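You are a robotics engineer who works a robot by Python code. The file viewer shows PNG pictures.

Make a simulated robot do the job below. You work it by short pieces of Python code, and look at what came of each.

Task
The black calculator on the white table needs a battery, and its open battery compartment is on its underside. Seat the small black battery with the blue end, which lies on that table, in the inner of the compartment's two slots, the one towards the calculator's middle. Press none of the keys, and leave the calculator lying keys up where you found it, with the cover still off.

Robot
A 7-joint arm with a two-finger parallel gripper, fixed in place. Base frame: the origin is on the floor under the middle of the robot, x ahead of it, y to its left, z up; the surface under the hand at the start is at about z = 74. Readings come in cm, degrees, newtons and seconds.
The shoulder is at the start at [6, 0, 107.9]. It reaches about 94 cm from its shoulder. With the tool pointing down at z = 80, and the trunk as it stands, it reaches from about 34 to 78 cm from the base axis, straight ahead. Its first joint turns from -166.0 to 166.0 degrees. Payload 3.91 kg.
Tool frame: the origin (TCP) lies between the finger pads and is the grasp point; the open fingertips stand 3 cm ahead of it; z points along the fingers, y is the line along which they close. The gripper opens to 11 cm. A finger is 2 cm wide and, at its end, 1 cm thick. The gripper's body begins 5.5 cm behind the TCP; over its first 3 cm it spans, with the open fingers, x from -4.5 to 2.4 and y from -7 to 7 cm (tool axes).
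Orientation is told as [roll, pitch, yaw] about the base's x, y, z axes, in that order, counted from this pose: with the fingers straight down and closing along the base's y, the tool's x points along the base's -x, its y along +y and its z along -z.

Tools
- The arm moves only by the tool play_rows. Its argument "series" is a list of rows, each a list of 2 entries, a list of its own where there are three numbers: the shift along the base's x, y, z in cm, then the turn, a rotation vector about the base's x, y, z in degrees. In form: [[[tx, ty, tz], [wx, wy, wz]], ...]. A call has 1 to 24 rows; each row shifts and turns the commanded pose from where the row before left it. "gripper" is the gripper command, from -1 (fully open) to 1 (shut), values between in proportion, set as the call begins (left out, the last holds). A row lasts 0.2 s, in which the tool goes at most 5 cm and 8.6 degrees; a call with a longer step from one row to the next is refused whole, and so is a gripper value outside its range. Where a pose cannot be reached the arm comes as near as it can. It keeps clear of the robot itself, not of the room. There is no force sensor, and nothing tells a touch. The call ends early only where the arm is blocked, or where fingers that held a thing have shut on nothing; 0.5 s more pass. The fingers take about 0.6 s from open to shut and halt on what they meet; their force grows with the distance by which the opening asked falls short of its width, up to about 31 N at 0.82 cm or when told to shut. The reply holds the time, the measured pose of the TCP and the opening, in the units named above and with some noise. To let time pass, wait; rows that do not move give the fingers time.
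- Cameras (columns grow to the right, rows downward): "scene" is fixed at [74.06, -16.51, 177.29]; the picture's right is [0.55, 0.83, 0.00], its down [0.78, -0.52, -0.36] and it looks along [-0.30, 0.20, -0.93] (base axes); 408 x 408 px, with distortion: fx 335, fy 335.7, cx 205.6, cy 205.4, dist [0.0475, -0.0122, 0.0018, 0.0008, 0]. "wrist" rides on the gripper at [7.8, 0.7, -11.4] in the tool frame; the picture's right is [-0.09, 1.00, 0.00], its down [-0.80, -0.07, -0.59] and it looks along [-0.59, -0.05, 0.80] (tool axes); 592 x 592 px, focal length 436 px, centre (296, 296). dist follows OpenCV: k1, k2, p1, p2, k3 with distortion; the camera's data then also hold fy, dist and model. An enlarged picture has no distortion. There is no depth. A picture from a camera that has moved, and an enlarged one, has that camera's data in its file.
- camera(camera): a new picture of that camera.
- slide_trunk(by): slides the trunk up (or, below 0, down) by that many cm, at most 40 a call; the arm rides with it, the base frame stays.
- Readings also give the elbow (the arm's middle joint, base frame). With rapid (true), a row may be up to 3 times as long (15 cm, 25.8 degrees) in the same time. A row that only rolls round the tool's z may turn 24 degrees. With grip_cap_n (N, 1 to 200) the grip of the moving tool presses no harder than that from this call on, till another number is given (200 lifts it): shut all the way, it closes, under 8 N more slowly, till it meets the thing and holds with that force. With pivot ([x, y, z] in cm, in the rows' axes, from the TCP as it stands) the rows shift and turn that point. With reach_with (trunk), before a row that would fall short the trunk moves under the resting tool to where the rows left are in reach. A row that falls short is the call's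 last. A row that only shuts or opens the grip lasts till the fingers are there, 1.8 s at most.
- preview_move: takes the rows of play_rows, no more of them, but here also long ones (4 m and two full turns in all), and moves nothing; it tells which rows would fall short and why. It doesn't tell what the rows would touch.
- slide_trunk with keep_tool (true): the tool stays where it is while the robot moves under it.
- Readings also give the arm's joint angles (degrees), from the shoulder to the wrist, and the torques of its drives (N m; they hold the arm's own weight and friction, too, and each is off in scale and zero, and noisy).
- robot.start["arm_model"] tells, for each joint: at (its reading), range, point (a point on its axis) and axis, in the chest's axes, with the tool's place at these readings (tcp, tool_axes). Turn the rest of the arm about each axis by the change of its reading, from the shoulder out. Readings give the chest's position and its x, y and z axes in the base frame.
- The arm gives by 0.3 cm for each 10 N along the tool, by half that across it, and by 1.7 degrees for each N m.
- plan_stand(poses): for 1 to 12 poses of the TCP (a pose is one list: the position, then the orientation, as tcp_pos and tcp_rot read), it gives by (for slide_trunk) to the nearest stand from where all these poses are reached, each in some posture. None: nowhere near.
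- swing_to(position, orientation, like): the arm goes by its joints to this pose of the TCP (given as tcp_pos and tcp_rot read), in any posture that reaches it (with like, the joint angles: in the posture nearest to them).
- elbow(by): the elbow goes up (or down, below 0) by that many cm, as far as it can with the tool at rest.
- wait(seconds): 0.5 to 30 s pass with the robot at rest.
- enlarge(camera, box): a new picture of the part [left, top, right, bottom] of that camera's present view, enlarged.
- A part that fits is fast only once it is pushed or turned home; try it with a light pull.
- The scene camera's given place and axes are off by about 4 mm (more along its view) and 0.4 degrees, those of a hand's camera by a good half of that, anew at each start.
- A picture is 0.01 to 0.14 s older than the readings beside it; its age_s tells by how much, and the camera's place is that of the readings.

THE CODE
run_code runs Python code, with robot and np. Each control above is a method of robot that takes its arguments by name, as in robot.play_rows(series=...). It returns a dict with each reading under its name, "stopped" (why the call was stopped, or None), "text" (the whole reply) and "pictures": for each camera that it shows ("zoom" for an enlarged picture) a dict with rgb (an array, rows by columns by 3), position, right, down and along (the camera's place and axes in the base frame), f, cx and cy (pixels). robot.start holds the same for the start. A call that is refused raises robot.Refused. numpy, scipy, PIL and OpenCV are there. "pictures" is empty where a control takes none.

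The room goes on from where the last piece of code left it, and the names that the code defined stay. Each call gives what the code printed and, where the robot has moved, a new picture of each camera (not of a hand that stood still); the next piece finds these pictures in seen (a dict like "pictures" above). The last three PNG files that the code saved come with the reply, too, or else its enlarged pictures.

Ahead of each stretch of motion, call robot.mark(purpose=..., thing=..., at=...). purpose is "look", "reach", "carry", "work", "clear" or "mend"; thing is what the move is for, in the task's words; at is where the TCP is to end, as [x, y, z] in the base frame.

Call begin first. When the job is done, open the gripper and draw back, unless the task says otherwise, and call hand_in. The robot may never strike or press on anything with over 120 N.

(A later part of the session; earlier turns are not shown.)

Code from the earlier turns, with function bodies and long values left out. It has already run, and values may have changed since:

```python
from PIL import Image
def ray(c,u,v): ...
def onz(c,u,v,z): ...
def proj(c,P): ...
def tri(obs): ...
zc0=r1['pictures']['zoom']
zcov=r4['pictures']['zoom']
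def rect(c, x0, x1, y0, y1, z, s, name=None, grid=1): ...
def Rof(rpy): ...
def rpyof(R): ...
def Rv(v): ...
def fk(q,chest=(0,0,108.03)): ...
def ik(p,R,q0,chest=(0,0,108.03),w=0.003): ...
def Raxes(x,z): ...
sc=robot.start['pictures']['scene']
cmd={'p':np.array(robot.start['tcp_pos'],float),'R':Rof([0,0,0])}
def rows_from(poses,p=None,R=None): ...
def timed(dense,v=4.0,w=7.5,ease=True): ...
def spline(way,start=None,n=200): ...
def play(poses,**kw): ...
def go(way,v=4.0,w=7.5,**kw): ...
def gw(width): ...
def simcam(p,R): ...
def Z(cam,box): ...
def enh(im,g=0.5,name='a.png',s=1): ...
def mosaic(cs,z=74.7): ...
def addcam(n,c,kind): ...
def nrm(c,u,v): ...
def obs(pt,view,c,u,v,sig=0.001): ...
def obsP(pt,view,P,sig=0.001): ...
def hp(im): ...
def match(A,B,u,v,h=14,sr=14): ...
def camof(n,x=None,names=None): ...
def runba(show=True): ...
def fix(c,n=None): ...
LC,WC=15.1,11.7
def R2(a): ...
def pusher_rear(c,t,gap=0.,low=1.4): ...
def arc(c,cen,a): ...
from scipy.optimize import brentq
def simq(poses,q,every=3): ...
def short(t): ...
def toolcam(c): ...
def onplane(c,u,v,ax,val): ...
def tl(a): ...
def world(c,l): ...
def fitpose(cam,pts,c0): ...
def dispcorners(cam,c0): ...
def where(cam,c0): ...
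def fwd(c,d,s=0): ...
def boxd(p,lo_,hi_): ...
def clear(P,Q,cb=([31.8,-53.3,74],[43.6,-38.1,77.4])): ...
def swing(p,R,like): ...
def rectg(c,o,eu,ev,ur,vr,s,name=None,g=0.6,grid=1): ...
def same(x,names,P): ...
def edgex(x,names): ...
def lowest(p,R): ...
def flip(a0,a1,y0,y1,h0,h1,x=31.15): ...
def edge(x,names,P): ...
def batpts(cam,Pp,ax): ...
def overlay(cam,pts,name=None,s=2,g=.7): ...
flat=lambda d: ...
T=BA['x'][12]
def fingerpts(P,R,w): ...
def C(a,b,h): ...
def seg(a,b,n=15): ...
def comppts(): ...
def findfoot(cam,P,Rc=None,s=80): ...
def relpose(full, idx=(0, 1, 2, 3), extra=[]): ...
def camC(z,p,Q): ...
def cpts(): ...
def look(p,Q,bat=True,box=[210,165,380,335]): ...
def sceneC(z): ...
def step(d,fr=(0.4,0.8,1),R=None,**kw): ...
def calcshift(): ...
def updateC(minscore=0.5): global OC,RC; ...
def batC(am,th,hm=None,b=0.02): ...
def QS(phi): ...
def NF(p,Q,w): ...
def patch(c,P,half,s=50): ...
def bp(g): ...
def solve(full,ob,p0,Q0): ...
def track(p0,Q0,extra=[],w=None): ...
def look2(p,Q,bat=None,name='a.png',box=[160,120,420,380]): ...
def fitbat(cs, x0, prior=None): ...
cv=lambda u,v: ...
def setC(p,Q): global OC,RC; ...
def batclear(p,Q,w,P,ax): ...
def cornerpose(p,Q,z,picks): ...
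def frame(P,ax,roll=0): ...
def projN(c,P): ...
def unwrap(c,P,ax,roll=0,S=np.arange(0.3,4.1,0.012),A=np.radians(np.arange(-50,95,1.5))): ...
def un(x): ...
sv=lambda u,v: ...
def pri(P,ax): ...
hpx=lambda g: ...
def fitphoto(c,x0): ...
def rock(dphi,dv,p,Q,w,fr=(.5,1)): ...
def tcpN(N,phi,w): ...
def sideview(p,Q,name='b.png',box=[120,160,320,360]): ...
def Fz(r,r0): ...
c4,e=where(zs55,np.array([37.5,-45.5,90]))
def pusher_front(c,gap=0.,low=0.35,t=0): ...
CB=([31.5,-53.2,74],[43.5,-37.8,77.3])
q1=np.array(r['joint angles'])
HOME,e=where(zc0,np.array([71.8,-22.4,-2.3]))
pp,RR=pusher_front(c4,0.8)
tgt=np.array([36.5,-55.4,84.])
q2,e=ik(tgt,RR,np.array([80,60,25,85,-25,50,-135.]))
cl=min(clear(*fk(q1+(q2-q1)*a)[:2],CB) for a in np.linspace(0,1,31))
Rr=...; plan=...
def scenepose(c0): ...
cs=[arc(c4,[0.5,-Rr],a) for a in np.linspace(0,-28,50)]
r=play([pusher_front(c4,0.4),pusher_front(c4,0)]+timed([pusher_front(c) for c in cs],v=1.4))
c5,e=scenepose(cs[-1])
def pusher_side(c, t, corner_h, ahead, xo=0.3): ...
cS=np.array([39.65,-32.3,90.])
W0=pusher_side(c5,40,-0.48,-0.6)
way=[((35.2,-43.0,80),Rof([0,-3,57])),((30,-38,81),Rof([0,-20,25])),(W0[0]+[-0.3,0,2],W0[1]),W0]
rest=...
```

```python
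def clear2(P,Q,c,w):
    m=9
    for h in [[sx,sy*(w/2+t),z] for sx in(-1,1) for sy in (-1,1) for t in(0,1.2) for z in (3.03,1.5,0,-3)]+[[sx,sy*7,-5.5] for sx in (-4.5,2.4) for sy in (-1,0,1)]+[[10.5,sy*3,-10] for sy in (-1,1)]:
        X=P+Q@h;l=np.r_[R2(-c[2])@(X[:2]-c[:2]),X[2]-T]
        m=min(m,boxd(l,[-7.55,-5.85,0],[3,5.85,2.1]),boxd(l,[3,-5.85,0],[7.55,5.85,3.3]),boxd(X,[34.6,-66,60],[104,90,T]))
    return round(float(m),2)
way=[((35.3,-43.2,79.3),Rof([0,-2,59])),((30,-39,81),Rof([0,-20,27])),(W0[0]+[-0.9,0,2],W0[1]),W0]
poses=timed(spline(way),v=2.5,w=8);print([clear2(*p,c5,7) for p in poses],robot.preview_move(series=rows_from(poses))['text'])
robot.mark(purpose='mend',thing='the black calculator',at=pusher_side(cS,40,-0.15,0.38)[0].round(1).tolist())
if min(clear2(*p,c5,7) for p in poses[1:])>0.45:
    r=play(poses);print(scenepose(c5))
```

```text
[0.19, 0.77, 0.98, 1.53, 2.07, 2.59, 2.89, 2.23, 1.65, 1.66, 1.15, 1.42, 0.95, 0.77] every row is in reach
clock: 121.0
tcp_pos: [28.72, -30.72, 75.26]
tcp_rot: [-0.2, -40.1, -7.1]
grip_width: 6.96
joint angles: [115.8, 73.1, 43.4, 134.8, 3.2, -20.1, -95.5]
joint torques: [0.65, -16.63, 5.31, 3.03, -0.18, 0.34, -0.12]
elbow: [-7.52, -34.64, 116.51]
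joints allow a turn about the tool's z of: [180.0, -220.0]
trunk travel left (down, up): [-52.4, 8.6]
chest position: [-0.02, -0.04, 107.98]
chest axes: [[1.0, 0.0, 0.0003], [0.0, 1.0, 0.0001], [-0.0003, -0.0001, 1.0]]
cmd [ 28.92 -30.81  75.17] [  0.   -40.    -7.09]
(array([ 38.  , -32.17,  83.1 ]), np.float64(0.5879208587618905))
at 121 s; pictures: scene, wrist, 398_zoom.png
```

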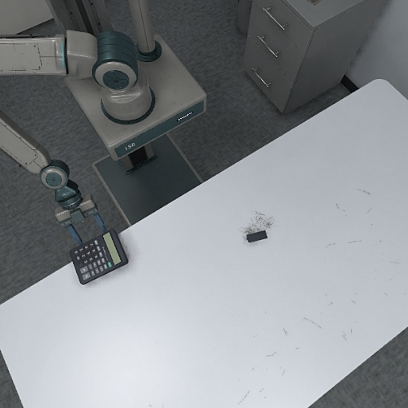

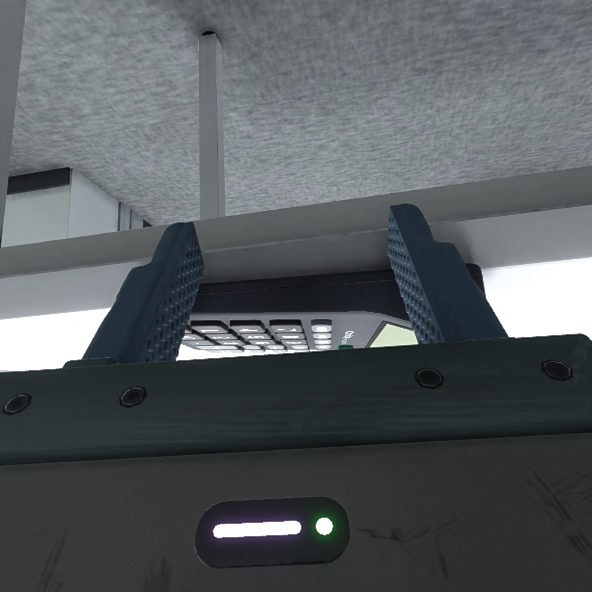

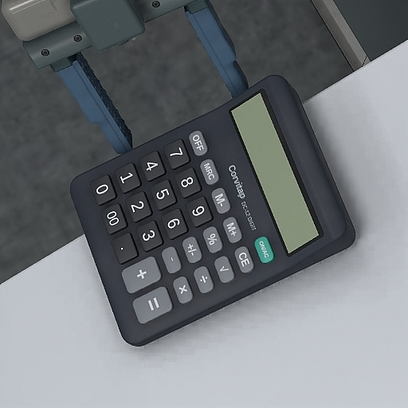

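```python
c5=np.array([37.98,-32.2,83.0]);cS=np.array([39.65,-32.3,89.5])
poses=[pusher_side(c5,40,-0.5,-0.1),pusher_side(c5,40,-0.48,0.4),pusher_side(c5,40,-0.3,0.55),pusher_side(c5+(cS-c5)*.1,40,-0.1,0.55)]+[pusher_side(c5+(cS-c5)*s,40,-0.1+0.12*s,0.55) for s in (0.28,0.48,0.68,0.86,1)]
print([round(float((p+R@[-1,5.5,3.03])[0]),2) for p,R in poses])
r=play(poses,gripper=gw(9.0));c6,e=scenepose(cS);print(c6,e,[world(c6,np.array([x,4.7,0]))[:2] for x in (6.4,-6.4)])
enh(Z('wrist',[150,130,450,430])['rgb'][::-1],.6,'a.png',1.7)
```

```text
[32.78, 33.28, 33.43, 33.52, 33.69, 33.89, 34.08, 34.26, 34.4]
clock: 123.0
tcp_pos: [31.49, -32.06, 75.73]
tcp_rot: [-0.2, -39.9, -0.3]
grip_width: 8.95
joint angles: [110.6, 70.6, 43.6, 129.7, 3.5, -12.0, -95.6]
joint torques: [0.91, -17.26, 6.2, 2.39, -0.16, 0.27, -0.1]
elbow: [-4.47, -35.24, 118.17]
joints allow a turn about the tool's z of: [240.0, -220.0]
trunk travel left (down, up): [-52.4, 8.6]
chest position: [0.02, -0.05, 107.97]
chest axes: [[1.0, 0.0, -0.0001], [0.0, 1.0, 0.0002], [0.0001, -0.0002, 1.0]]
cmd [ 31.64 -31.93  75.67] [ -0.  -40.   -0.5]
[ 40.09 -32.34  89.47] 0.468521832784063 [array([ 35.44, -25.89]), array([ 35.33, -38.69])]
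at 123 s; pictures: scene, wrist, a.png
```

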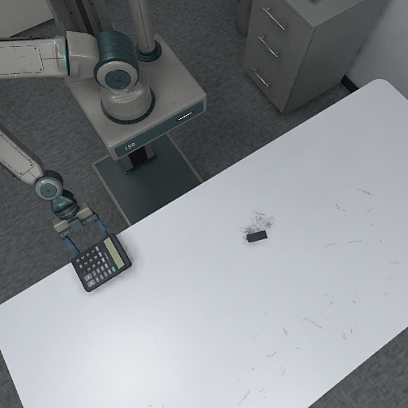

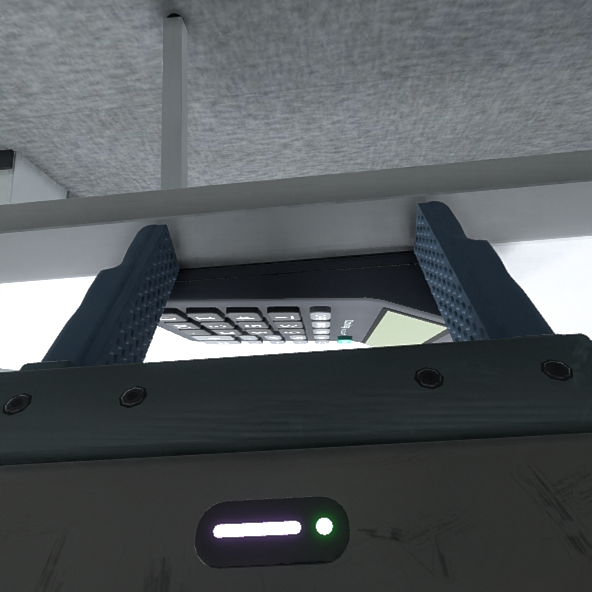

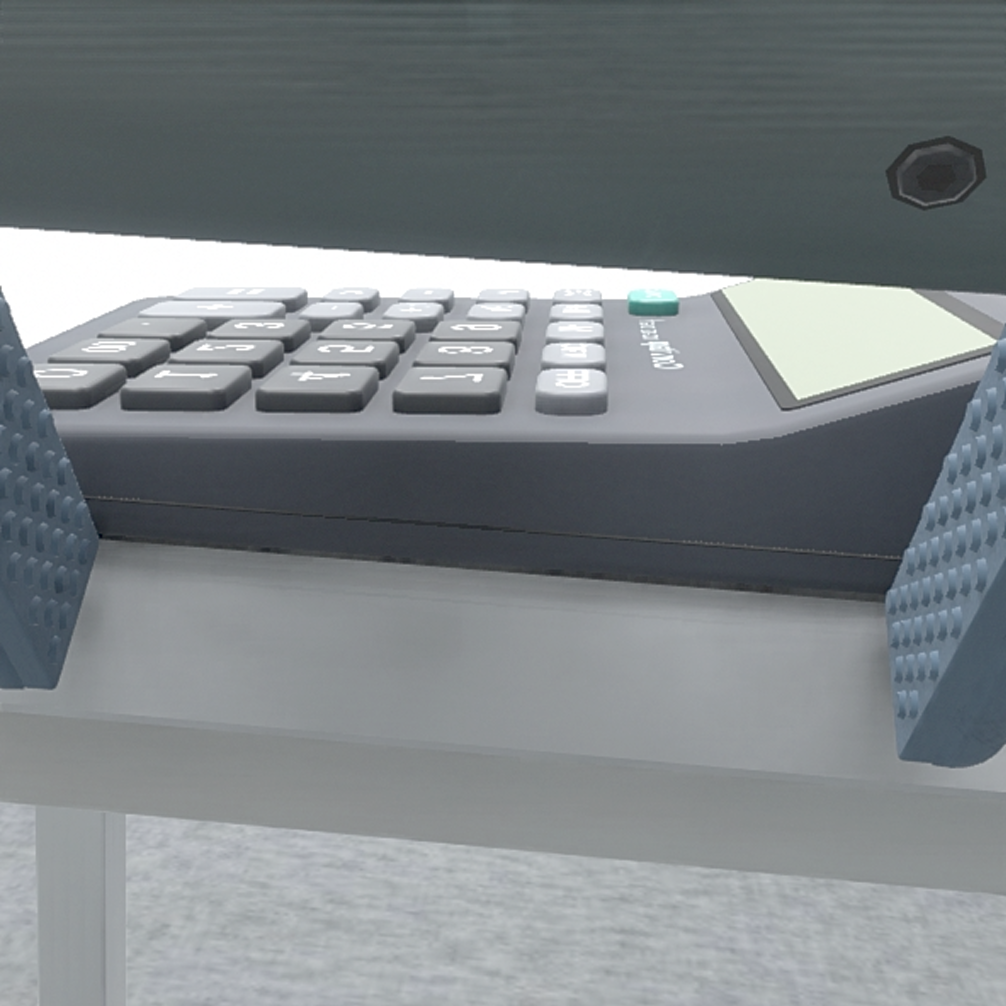

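```python
robot.mark(purpose='work',thing='the black calculator',at=pusher_side(arc(c6,[-14,0],-30),0,0.35,0)[0].round(1).tolist())
pre_=[pusher_side(c6,t,h,a) for t,h,a in [(37,0.05,-0.25),(30,0.2,-0.35),(22,0.35,-0.35),(14,0.45,-0.3),(6,0.45,-0.2),(0,0.38,-0.05)]]
cs=[arc(c6,[-14,0],a) for a in np.linspace(0,-30,50)]
poses=pre_+timed([pusher_side(c,0,0.35,0) for c in cs],v=1.2)
print(plan(cs[-1]),[clear2(*p,c6,9) for p in pre_],robot.preview_move(series=rows_from(poses))['text'])
r=play(poses);c7,e=scenepose(cs[-1]);print(cs[-1],c7,e,plan(c7))
```

```text
(23.553603978204677, np.float64(-3.7092602392090233)) [0.25, 0.35, 0.35, 0.3, 0.2, 0.05] every row is in reach
clock: 126.5
tcp_pos: [41.25, -30.57, 77.25]
tcp_rot: [0.0, 0.1, -30.5]
grip_width: 8.95
joint angles: [26.0, 51.8, -18.6, 110.6, 38.2, 23.9, -43.1]
joint torques: [0.5, -19.57, -2.04, -2.19, 0.1, 0.07, -0.05]
elbow: [34.48, -15.07, 128.51]
joints allow a turn about the tool's z of: [240.0, -220.0]
trunk travel left (down, up): [-52.4, 8.6]
chest position: [0.01, -0.04, 107.97]
chest axes: [[1.0, 0.0, 0.0], [0.0, 1.0, 0.0001], [0.0, -0.0001, 1.0]]
cmd [ 41.32 -30.54  77.35] [  0.     0.   -30.53]
[ 47.07 -34.28  59.47] [ 47.11 -34.53  59.69] 0.6591608847385828 (23.878001297799756, np.float64(-3.331308726828181))
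at 126 s; pictures: scene, wrist, 406_zoom.png
```

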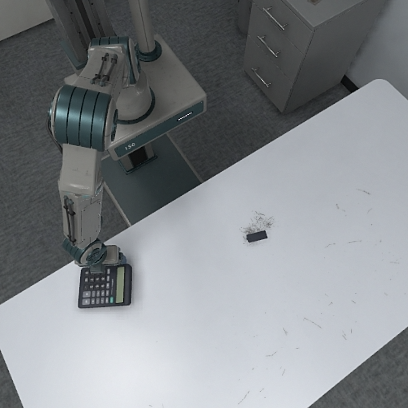

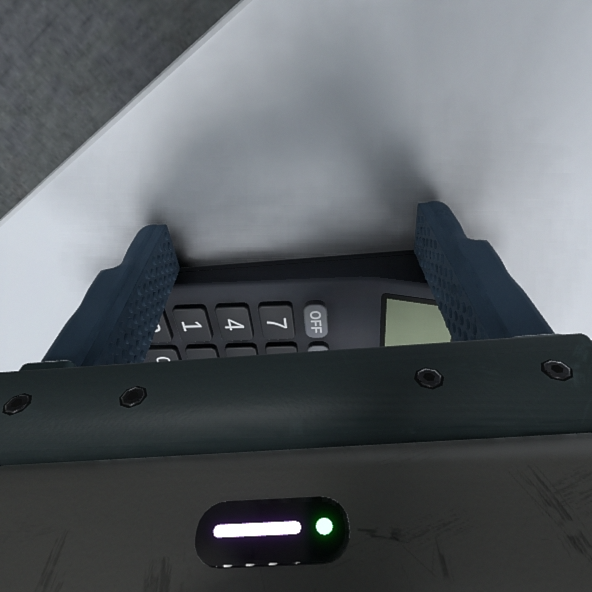

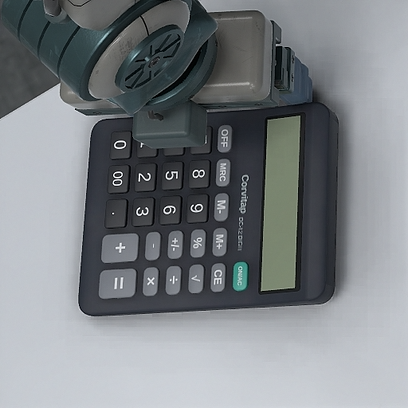

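```python
def loc(c,x,y,h,yaw): return np.r_[c[:2]+R2(c[2])@[x,y],T+3.04+h],Rof([0,0,c[2]+yaw])
way=[loc(c7,-1,8.3,1.2,-84),loc(c7,-8.2,7.3,2.0,-45),loc(c7,-10,1.0,1.0,-5),pusher_front(c7,0.5)]
poses=timed(spline(way),v=2.5,w=8);print([clear2(*p,c7,7) for p in poses])
Rr,d=plan(c7);cs=[arc(c7,[0.5,-Rr],a) for a in np.linspace(0,-30,50)];push=[pusher_front(c7,0)]+timed([pusher_front(c) for c in cs],v=1.4)
print(robot.preview_move(series=rows_from(poses+push[::3]+[pusher_front(HOME)]))['text'])
robot.mark(purpose='reach',thing='the black calculator',at=pusher_front(c7)[0].round(1).tolist())
if min(clear2(*p,c7,7) for p in poses[1:])>0.4:
    r=play(poses[:3]);r=play(poses[3:],gripper=gw(7.0))
    robot.mark(purpose='work',thing='the black calculator',at=pusher_front(HOME)[0].round(1).tolist())
    r=play(push);c8,e=scenepose(cs[-1]);print(cs[-1],c8,e,plan(c8),'tcp local',R2(-c8[2])@(np.array(r['tcp_pos'][:2])-c8[:2]))
```

```text
[0.53, 0.94, 0.57, 0.42, 0.66, 1.67, 2.01, 1.98, 1.88, 1.26, 1.01, 1.04, 0.73, 0.36]
every row is in reach
at 126 s; pictures: scene, wrist
```

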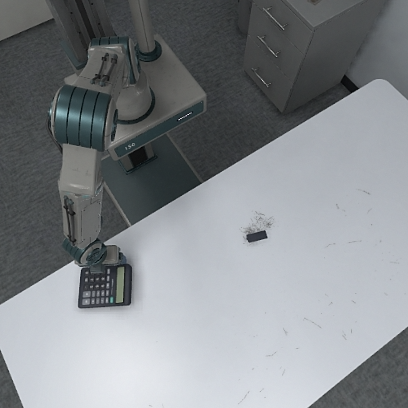

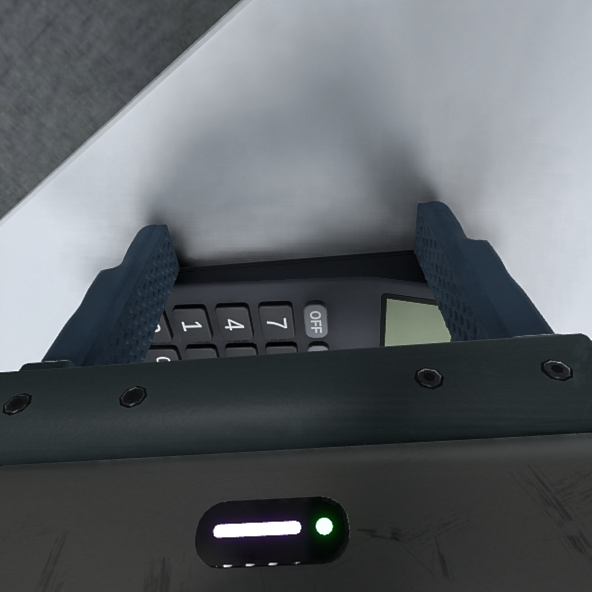

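```python
way=[loc(c7,-1,8.6,1.6,-86),loc(c7,-8.8,7.8,2.8,-48),loc(c7,-10.2,1.0,1.2,-5),pusher_front(c7,0.5)]
poses=timed(spline(way),v=2.5,w=8);cl=[clear2(*p,c7,7) for p in poses];print(cl,[clear2(*p,c7,9) for p in poses])
if min(cl[1:-1])>0.7:
    r=play(poses[:2]);r=play(poses[2:],gripper=gw(7.0))
    robot.mark(purpose='work',thing='the black calculator',at=pusher_front(HOME)[0].round(1).tolist())
    r=play(push);c8,e=scenepose(cs[-1]);print(cs[-1],c8,e,plan(c8),'tcp local',R2(-c8[2])@(np.array(r['tcp_pos'][:2])-c8[:2]))
```

```text
[0.63, 1.43, 1.21, 1.1, 1.57, 2.66, 2.81, 2.74, 2.39, 1.6, 1.35, 1.27, 0.79, 0.36] [0.62, 1.35, 1.16, 1.2, 2.37, 2.78, 2.81, 2.74, 2.56, 2.28, 1.54, 1.29, 0.79, 0.36]
clock: 127.4
tcp_pos: [39.1, -30.98, 78.52]
tcp_rot: [0.1, 0.0, -26.0]
grip_width: 8.95
joint angles: [28.9, 48.7, -17.4, 114.1, 36.0, 22.4, -48.6]
joint torques: [1.61, -19.73, -2.62, -2.03, -0.02, 0.08, -0.03]
elbow: [32.51, -15.83, 130.18]
joints allow a turn about the tool's z of: [250.0, -210.0]
trunk travel left (down, up): [-52.4, 8.6]
chest position: [0.11, 0.01, 107.91]
chest axes: [[1.0, -0.0001, -0.0004], [0.0001, 1.0, -0.0001], [0.0004, 0.0001, 1.0]]
cmd [ 39.11 -31.11  78.64] [  0.    0.  -25.9]
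clock: 130.3
tcp_pos: [42.77, -42.19, 77.1]
tcp_rot: [0.1, 0.1, 59.7]
grip_width: 6.95
joint angles: [47.8, 57.4, -1.6, 90.2, 2.2, 32.5, -110.2]
joint torques: [0.94, -23.03, -1.18, -3.91, 0.09, 0.01, -0.03]
elbow: [28.74, -25.66, 125.06]
joints allow a turn about the tool's z of: [320.0, -110.0]
trunk travel left (down, up): [-52.4, 8.6]
chest position: [0.04, -0.02, 107.77]
chest axes: [[1.0, 0.0, 0.0], [0.0, 1.0, 0.0003], [0.0, -0.0003, 1.0]]
cmd [ 42.54 -42.34  77.36] [ 0.    0.   59.69]
clock: 133.3
tcp_pos: [48.15, -29.89, 77.4]
tcp_rot: [0.0, -0.3, 29.7]
grip_width: 6.95
joint angles: [29.4, 53.6, -7.9, 100.4, 14.6, 27.0, -76.8]
joint torques: [1.45, -22.17, -1.67, -3.31, 0.09, 0.2, -0.1]
elbow: [34.3, -16.48, 127.27]
joints allow a turn about the tool's z of: [290.0, -160.0]
trunk travel left (down, up): [-52.4, 8.6]
chest position: [0.04, -0.02, 107.77]
chest axes: [[1.0, 0.0, 0.0], [0.0, 1.0, 0.0002], [0.0, -0.0002, 1.0]]
cmd [ 48.29 -29.89  77.36] [ 0.    0.   29.69]
[ 55.71 -25.65  29.69] [ 55.86 -26.1   29.77] 0.7677978380836521 (26.640307522838626, np.float64(-1.6743572105345825)) tcp local [-8.58  0.54]
at 133 s; pictures: scene, wrist, 413_zoom.png
```

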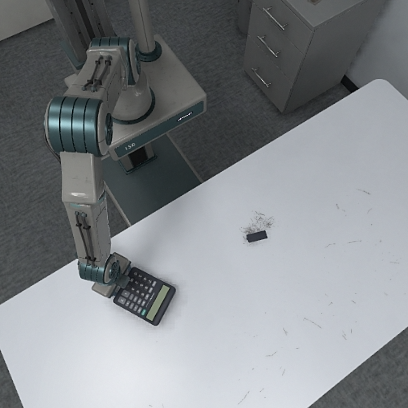

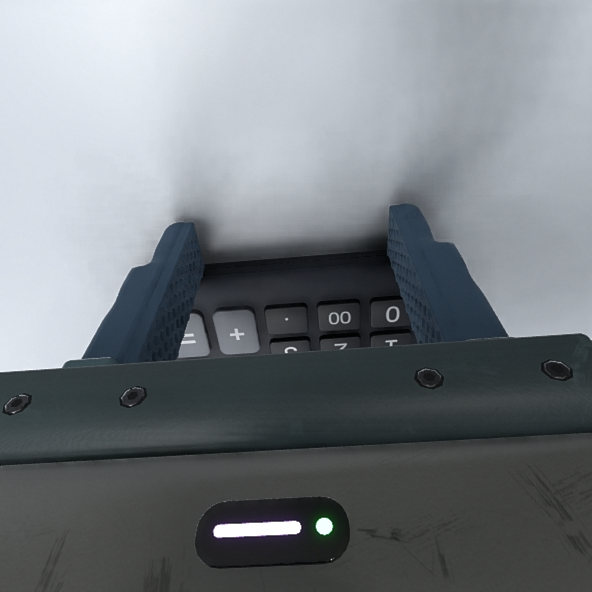

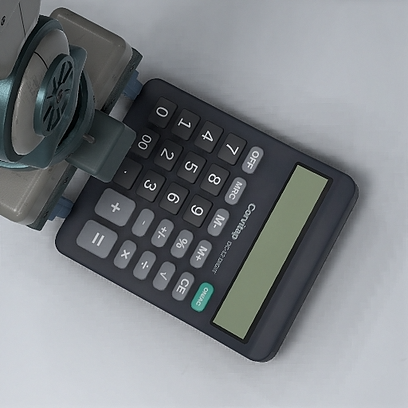

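```python
endy=lambda R:R2(-HOME[2])@(arc(c8,[-0.1,-R],HOME[2]-c8[2])[:2]-HOME[:2])
Rr=brentq(lambda R:endy(R)[1],5,100);d=-endy(Rr)[0];print(Rr,d)
cc=cs[-1];cs=[arc(cc,[0,-Rr],a) for a in np.linspace(0,HOME[2]-c8[2],60)];cs+=[fwd(cs[-1],a) for a in np.linspace(0.01,max(d-0.05,0.02),5)]
r=play(timed([pusher_front(c,0,0.42) for c in cs],v=1.4));c9,e=scenepose(HOME);print('now',c9,'home',HOME,e)
```

```text
28.7331165718104 0.47435721053463337
clock: 136.8
tcp_pos: [62.99, -21.46, 77.38]
tcp_rot: [0.0, 0.2, -2.5]
grip_width: 6.95
joint angles: [9.1, 64.1, -19.3, 77.4, 25.8, 43.0, -34.9]
joint torques: [1.79, -24.01, -3.33, -5.05, -0.03, 0.13, -0.1]
elbow: [41.19, -6.64, 121.5]
joints allow a turn about the tool's z of: [230.0, -190.0]
trunk travel left (down, up): [-52.4, 8.6]
chest position: [-0.14, 0.02, 107.89]
chest axes: [[1.0, 0.0, 0.0], [0.0, 1.0, 0.0], [0.0, 0.0, 1.0]]
cmd [ 62.98 -21.58  77.43] [ 0.    0.   -2.31]
now [ 71.39 -22.67  -2.42] home [ 71.73 -22.4   -2.23] 0.6649674485254309
at 137 s; pictures: scene, wrist, 416_zoom.png
```

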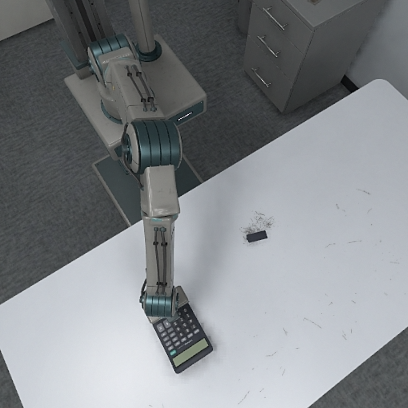

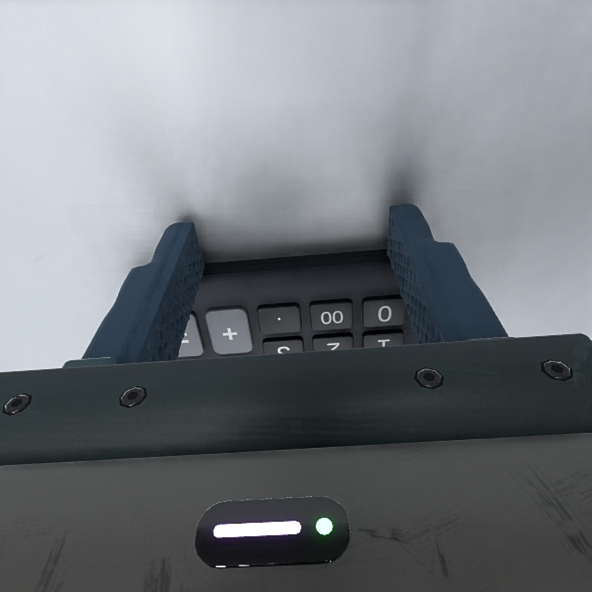

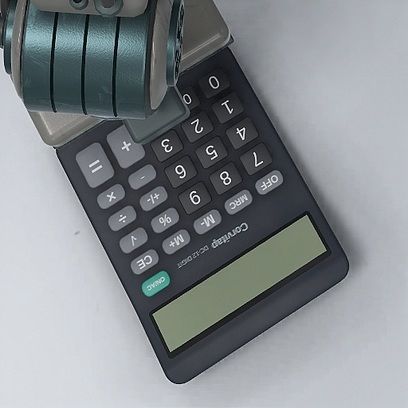

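```python
robot.mark(purpose='clear',thing='the black calculator',at=[53,-19,95])
poses=timed(spline([(cmd['p']+[-2,0.1,1.5],cmd['R']),((53,-19,95),cmd['R'])]),v=3.5)
r=play(poses[:2]);r=play(poses[2:],gripper=-1)
print(scenepose(HOME),HOME)
a=Z('scene',[225,200,293,268]);Image.fromarray(np.hstack([zcov['rgb'],a['rgb']])).save('a.png')
b=Z('scene',[140,292,230,382]);Image.fromarray(np.hstack([zc0['rgb'],b['rgb']])).save('b.png')
enh(Z('scene',[0,130,230,360])['rgb'],.7,'c.png',2)
```

```text
clock: 137.6
tcp_pos: [60.08, -21.47, 79.82]
tcp_rot: [0.1, 0.2, -2.5]
grip_width: 6.95
joint angles: [9.2, 58.3, -19.1, 85.6, 25.4, 40.5, -37.0]
joint torques: [0.73, -23.14, -3.57, -4.88, -0.05, 0.28, 0.0]
elbow: [39.51, -6.72, 125.22]
joints allow a turn about the tool's z of: [230.0, -190.0]
trunk travel left (down, up): [-52.4, 8.6]
chest position: [-0.11, 0.01, 107.89]
chest axes: [[1.0, 0.0, -0.0003], [0.0, 1.0, 0.0001], [0.0003, -0.0001, 1.0]]
cmd [ 60.19 -21.4   79.84] [ 0.    0.   -2.31]
clock: 139.2
tcp_pos: [53.02, -19.0, 94.81]
tcp_rot: [0.0, 0.1, -2.5]
grip_width: 10.97
joint angles: [2.8, 35.1, -25.3, 103.3, 20.0, 46.1, -35.8]
joint torques: [0.96, -17.25, -3.37, -5.27, 0.05, 0.27, -0.07]
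elbow: [30.49, -2.58, 136.92]
joints allow a turn about the tool's z of: [240.0, -200.0]
trunk travel left (down, up): [-52.4, 8.6]
chest position: [-0.14, 0.02, 107.89]
chest axes: [[1.0, 0.0, 0.0], [0.0, 1.0, 0.0], [0.0, 0.0, 1.0]]
cmd [ 53. -19.  95.] [ 0.    0.   -2.31]
(array([ 71.43, -22.67,  -2.41]), np.float64(0.7265681396549439)) [ 71.73 -22.4   -2.23]
at 139 s; pictures: scene, wrist, a.png, b.png, c.png
```

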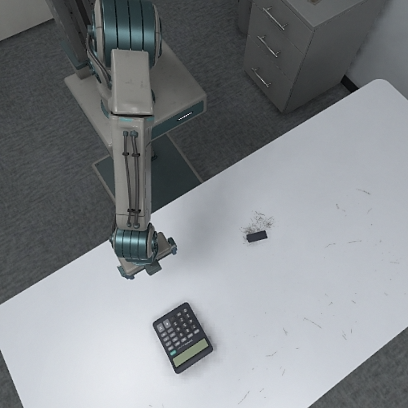

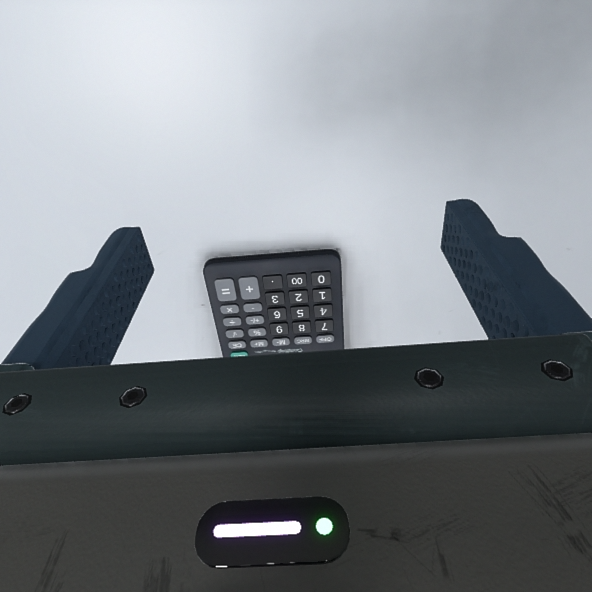

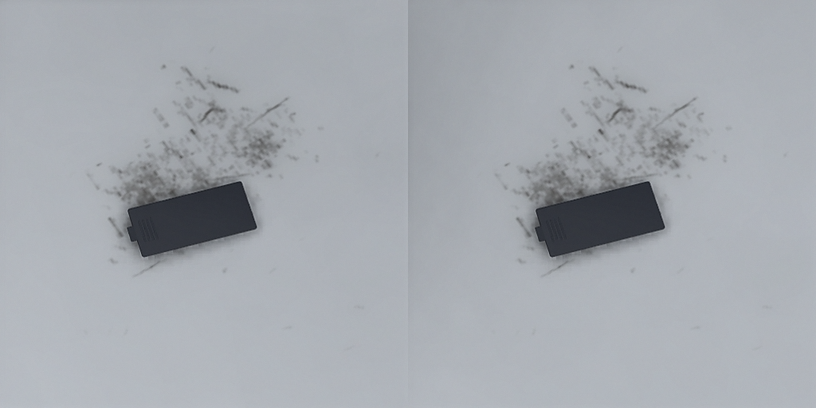

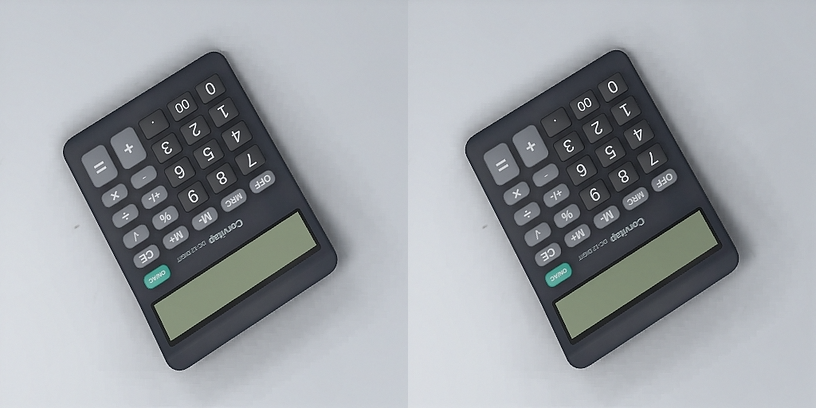

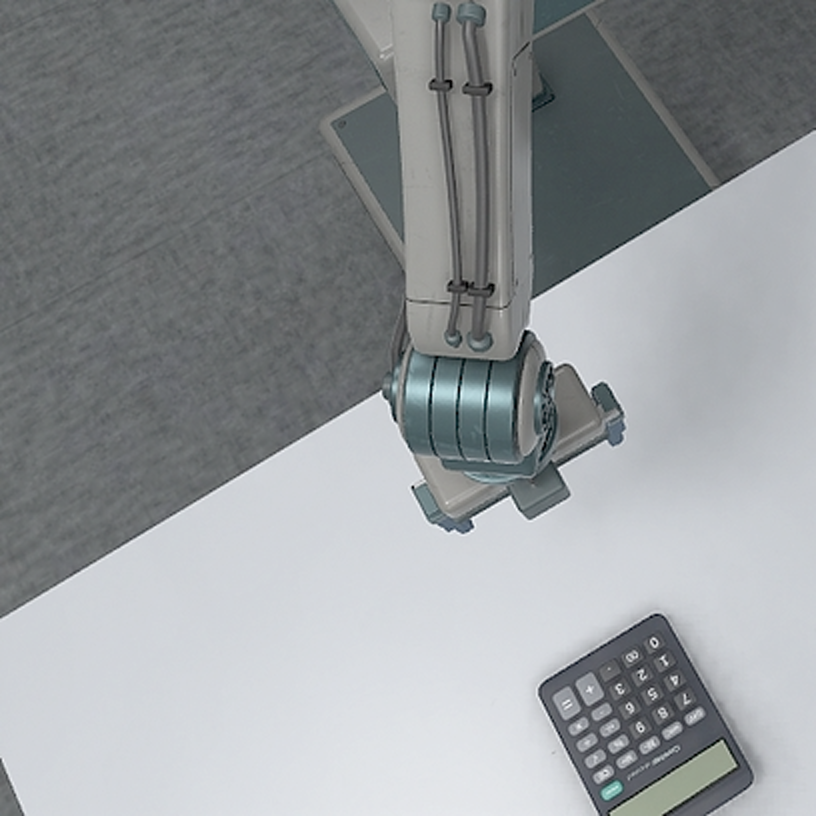

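Request:
hand_in()

```text
Handed in.
```

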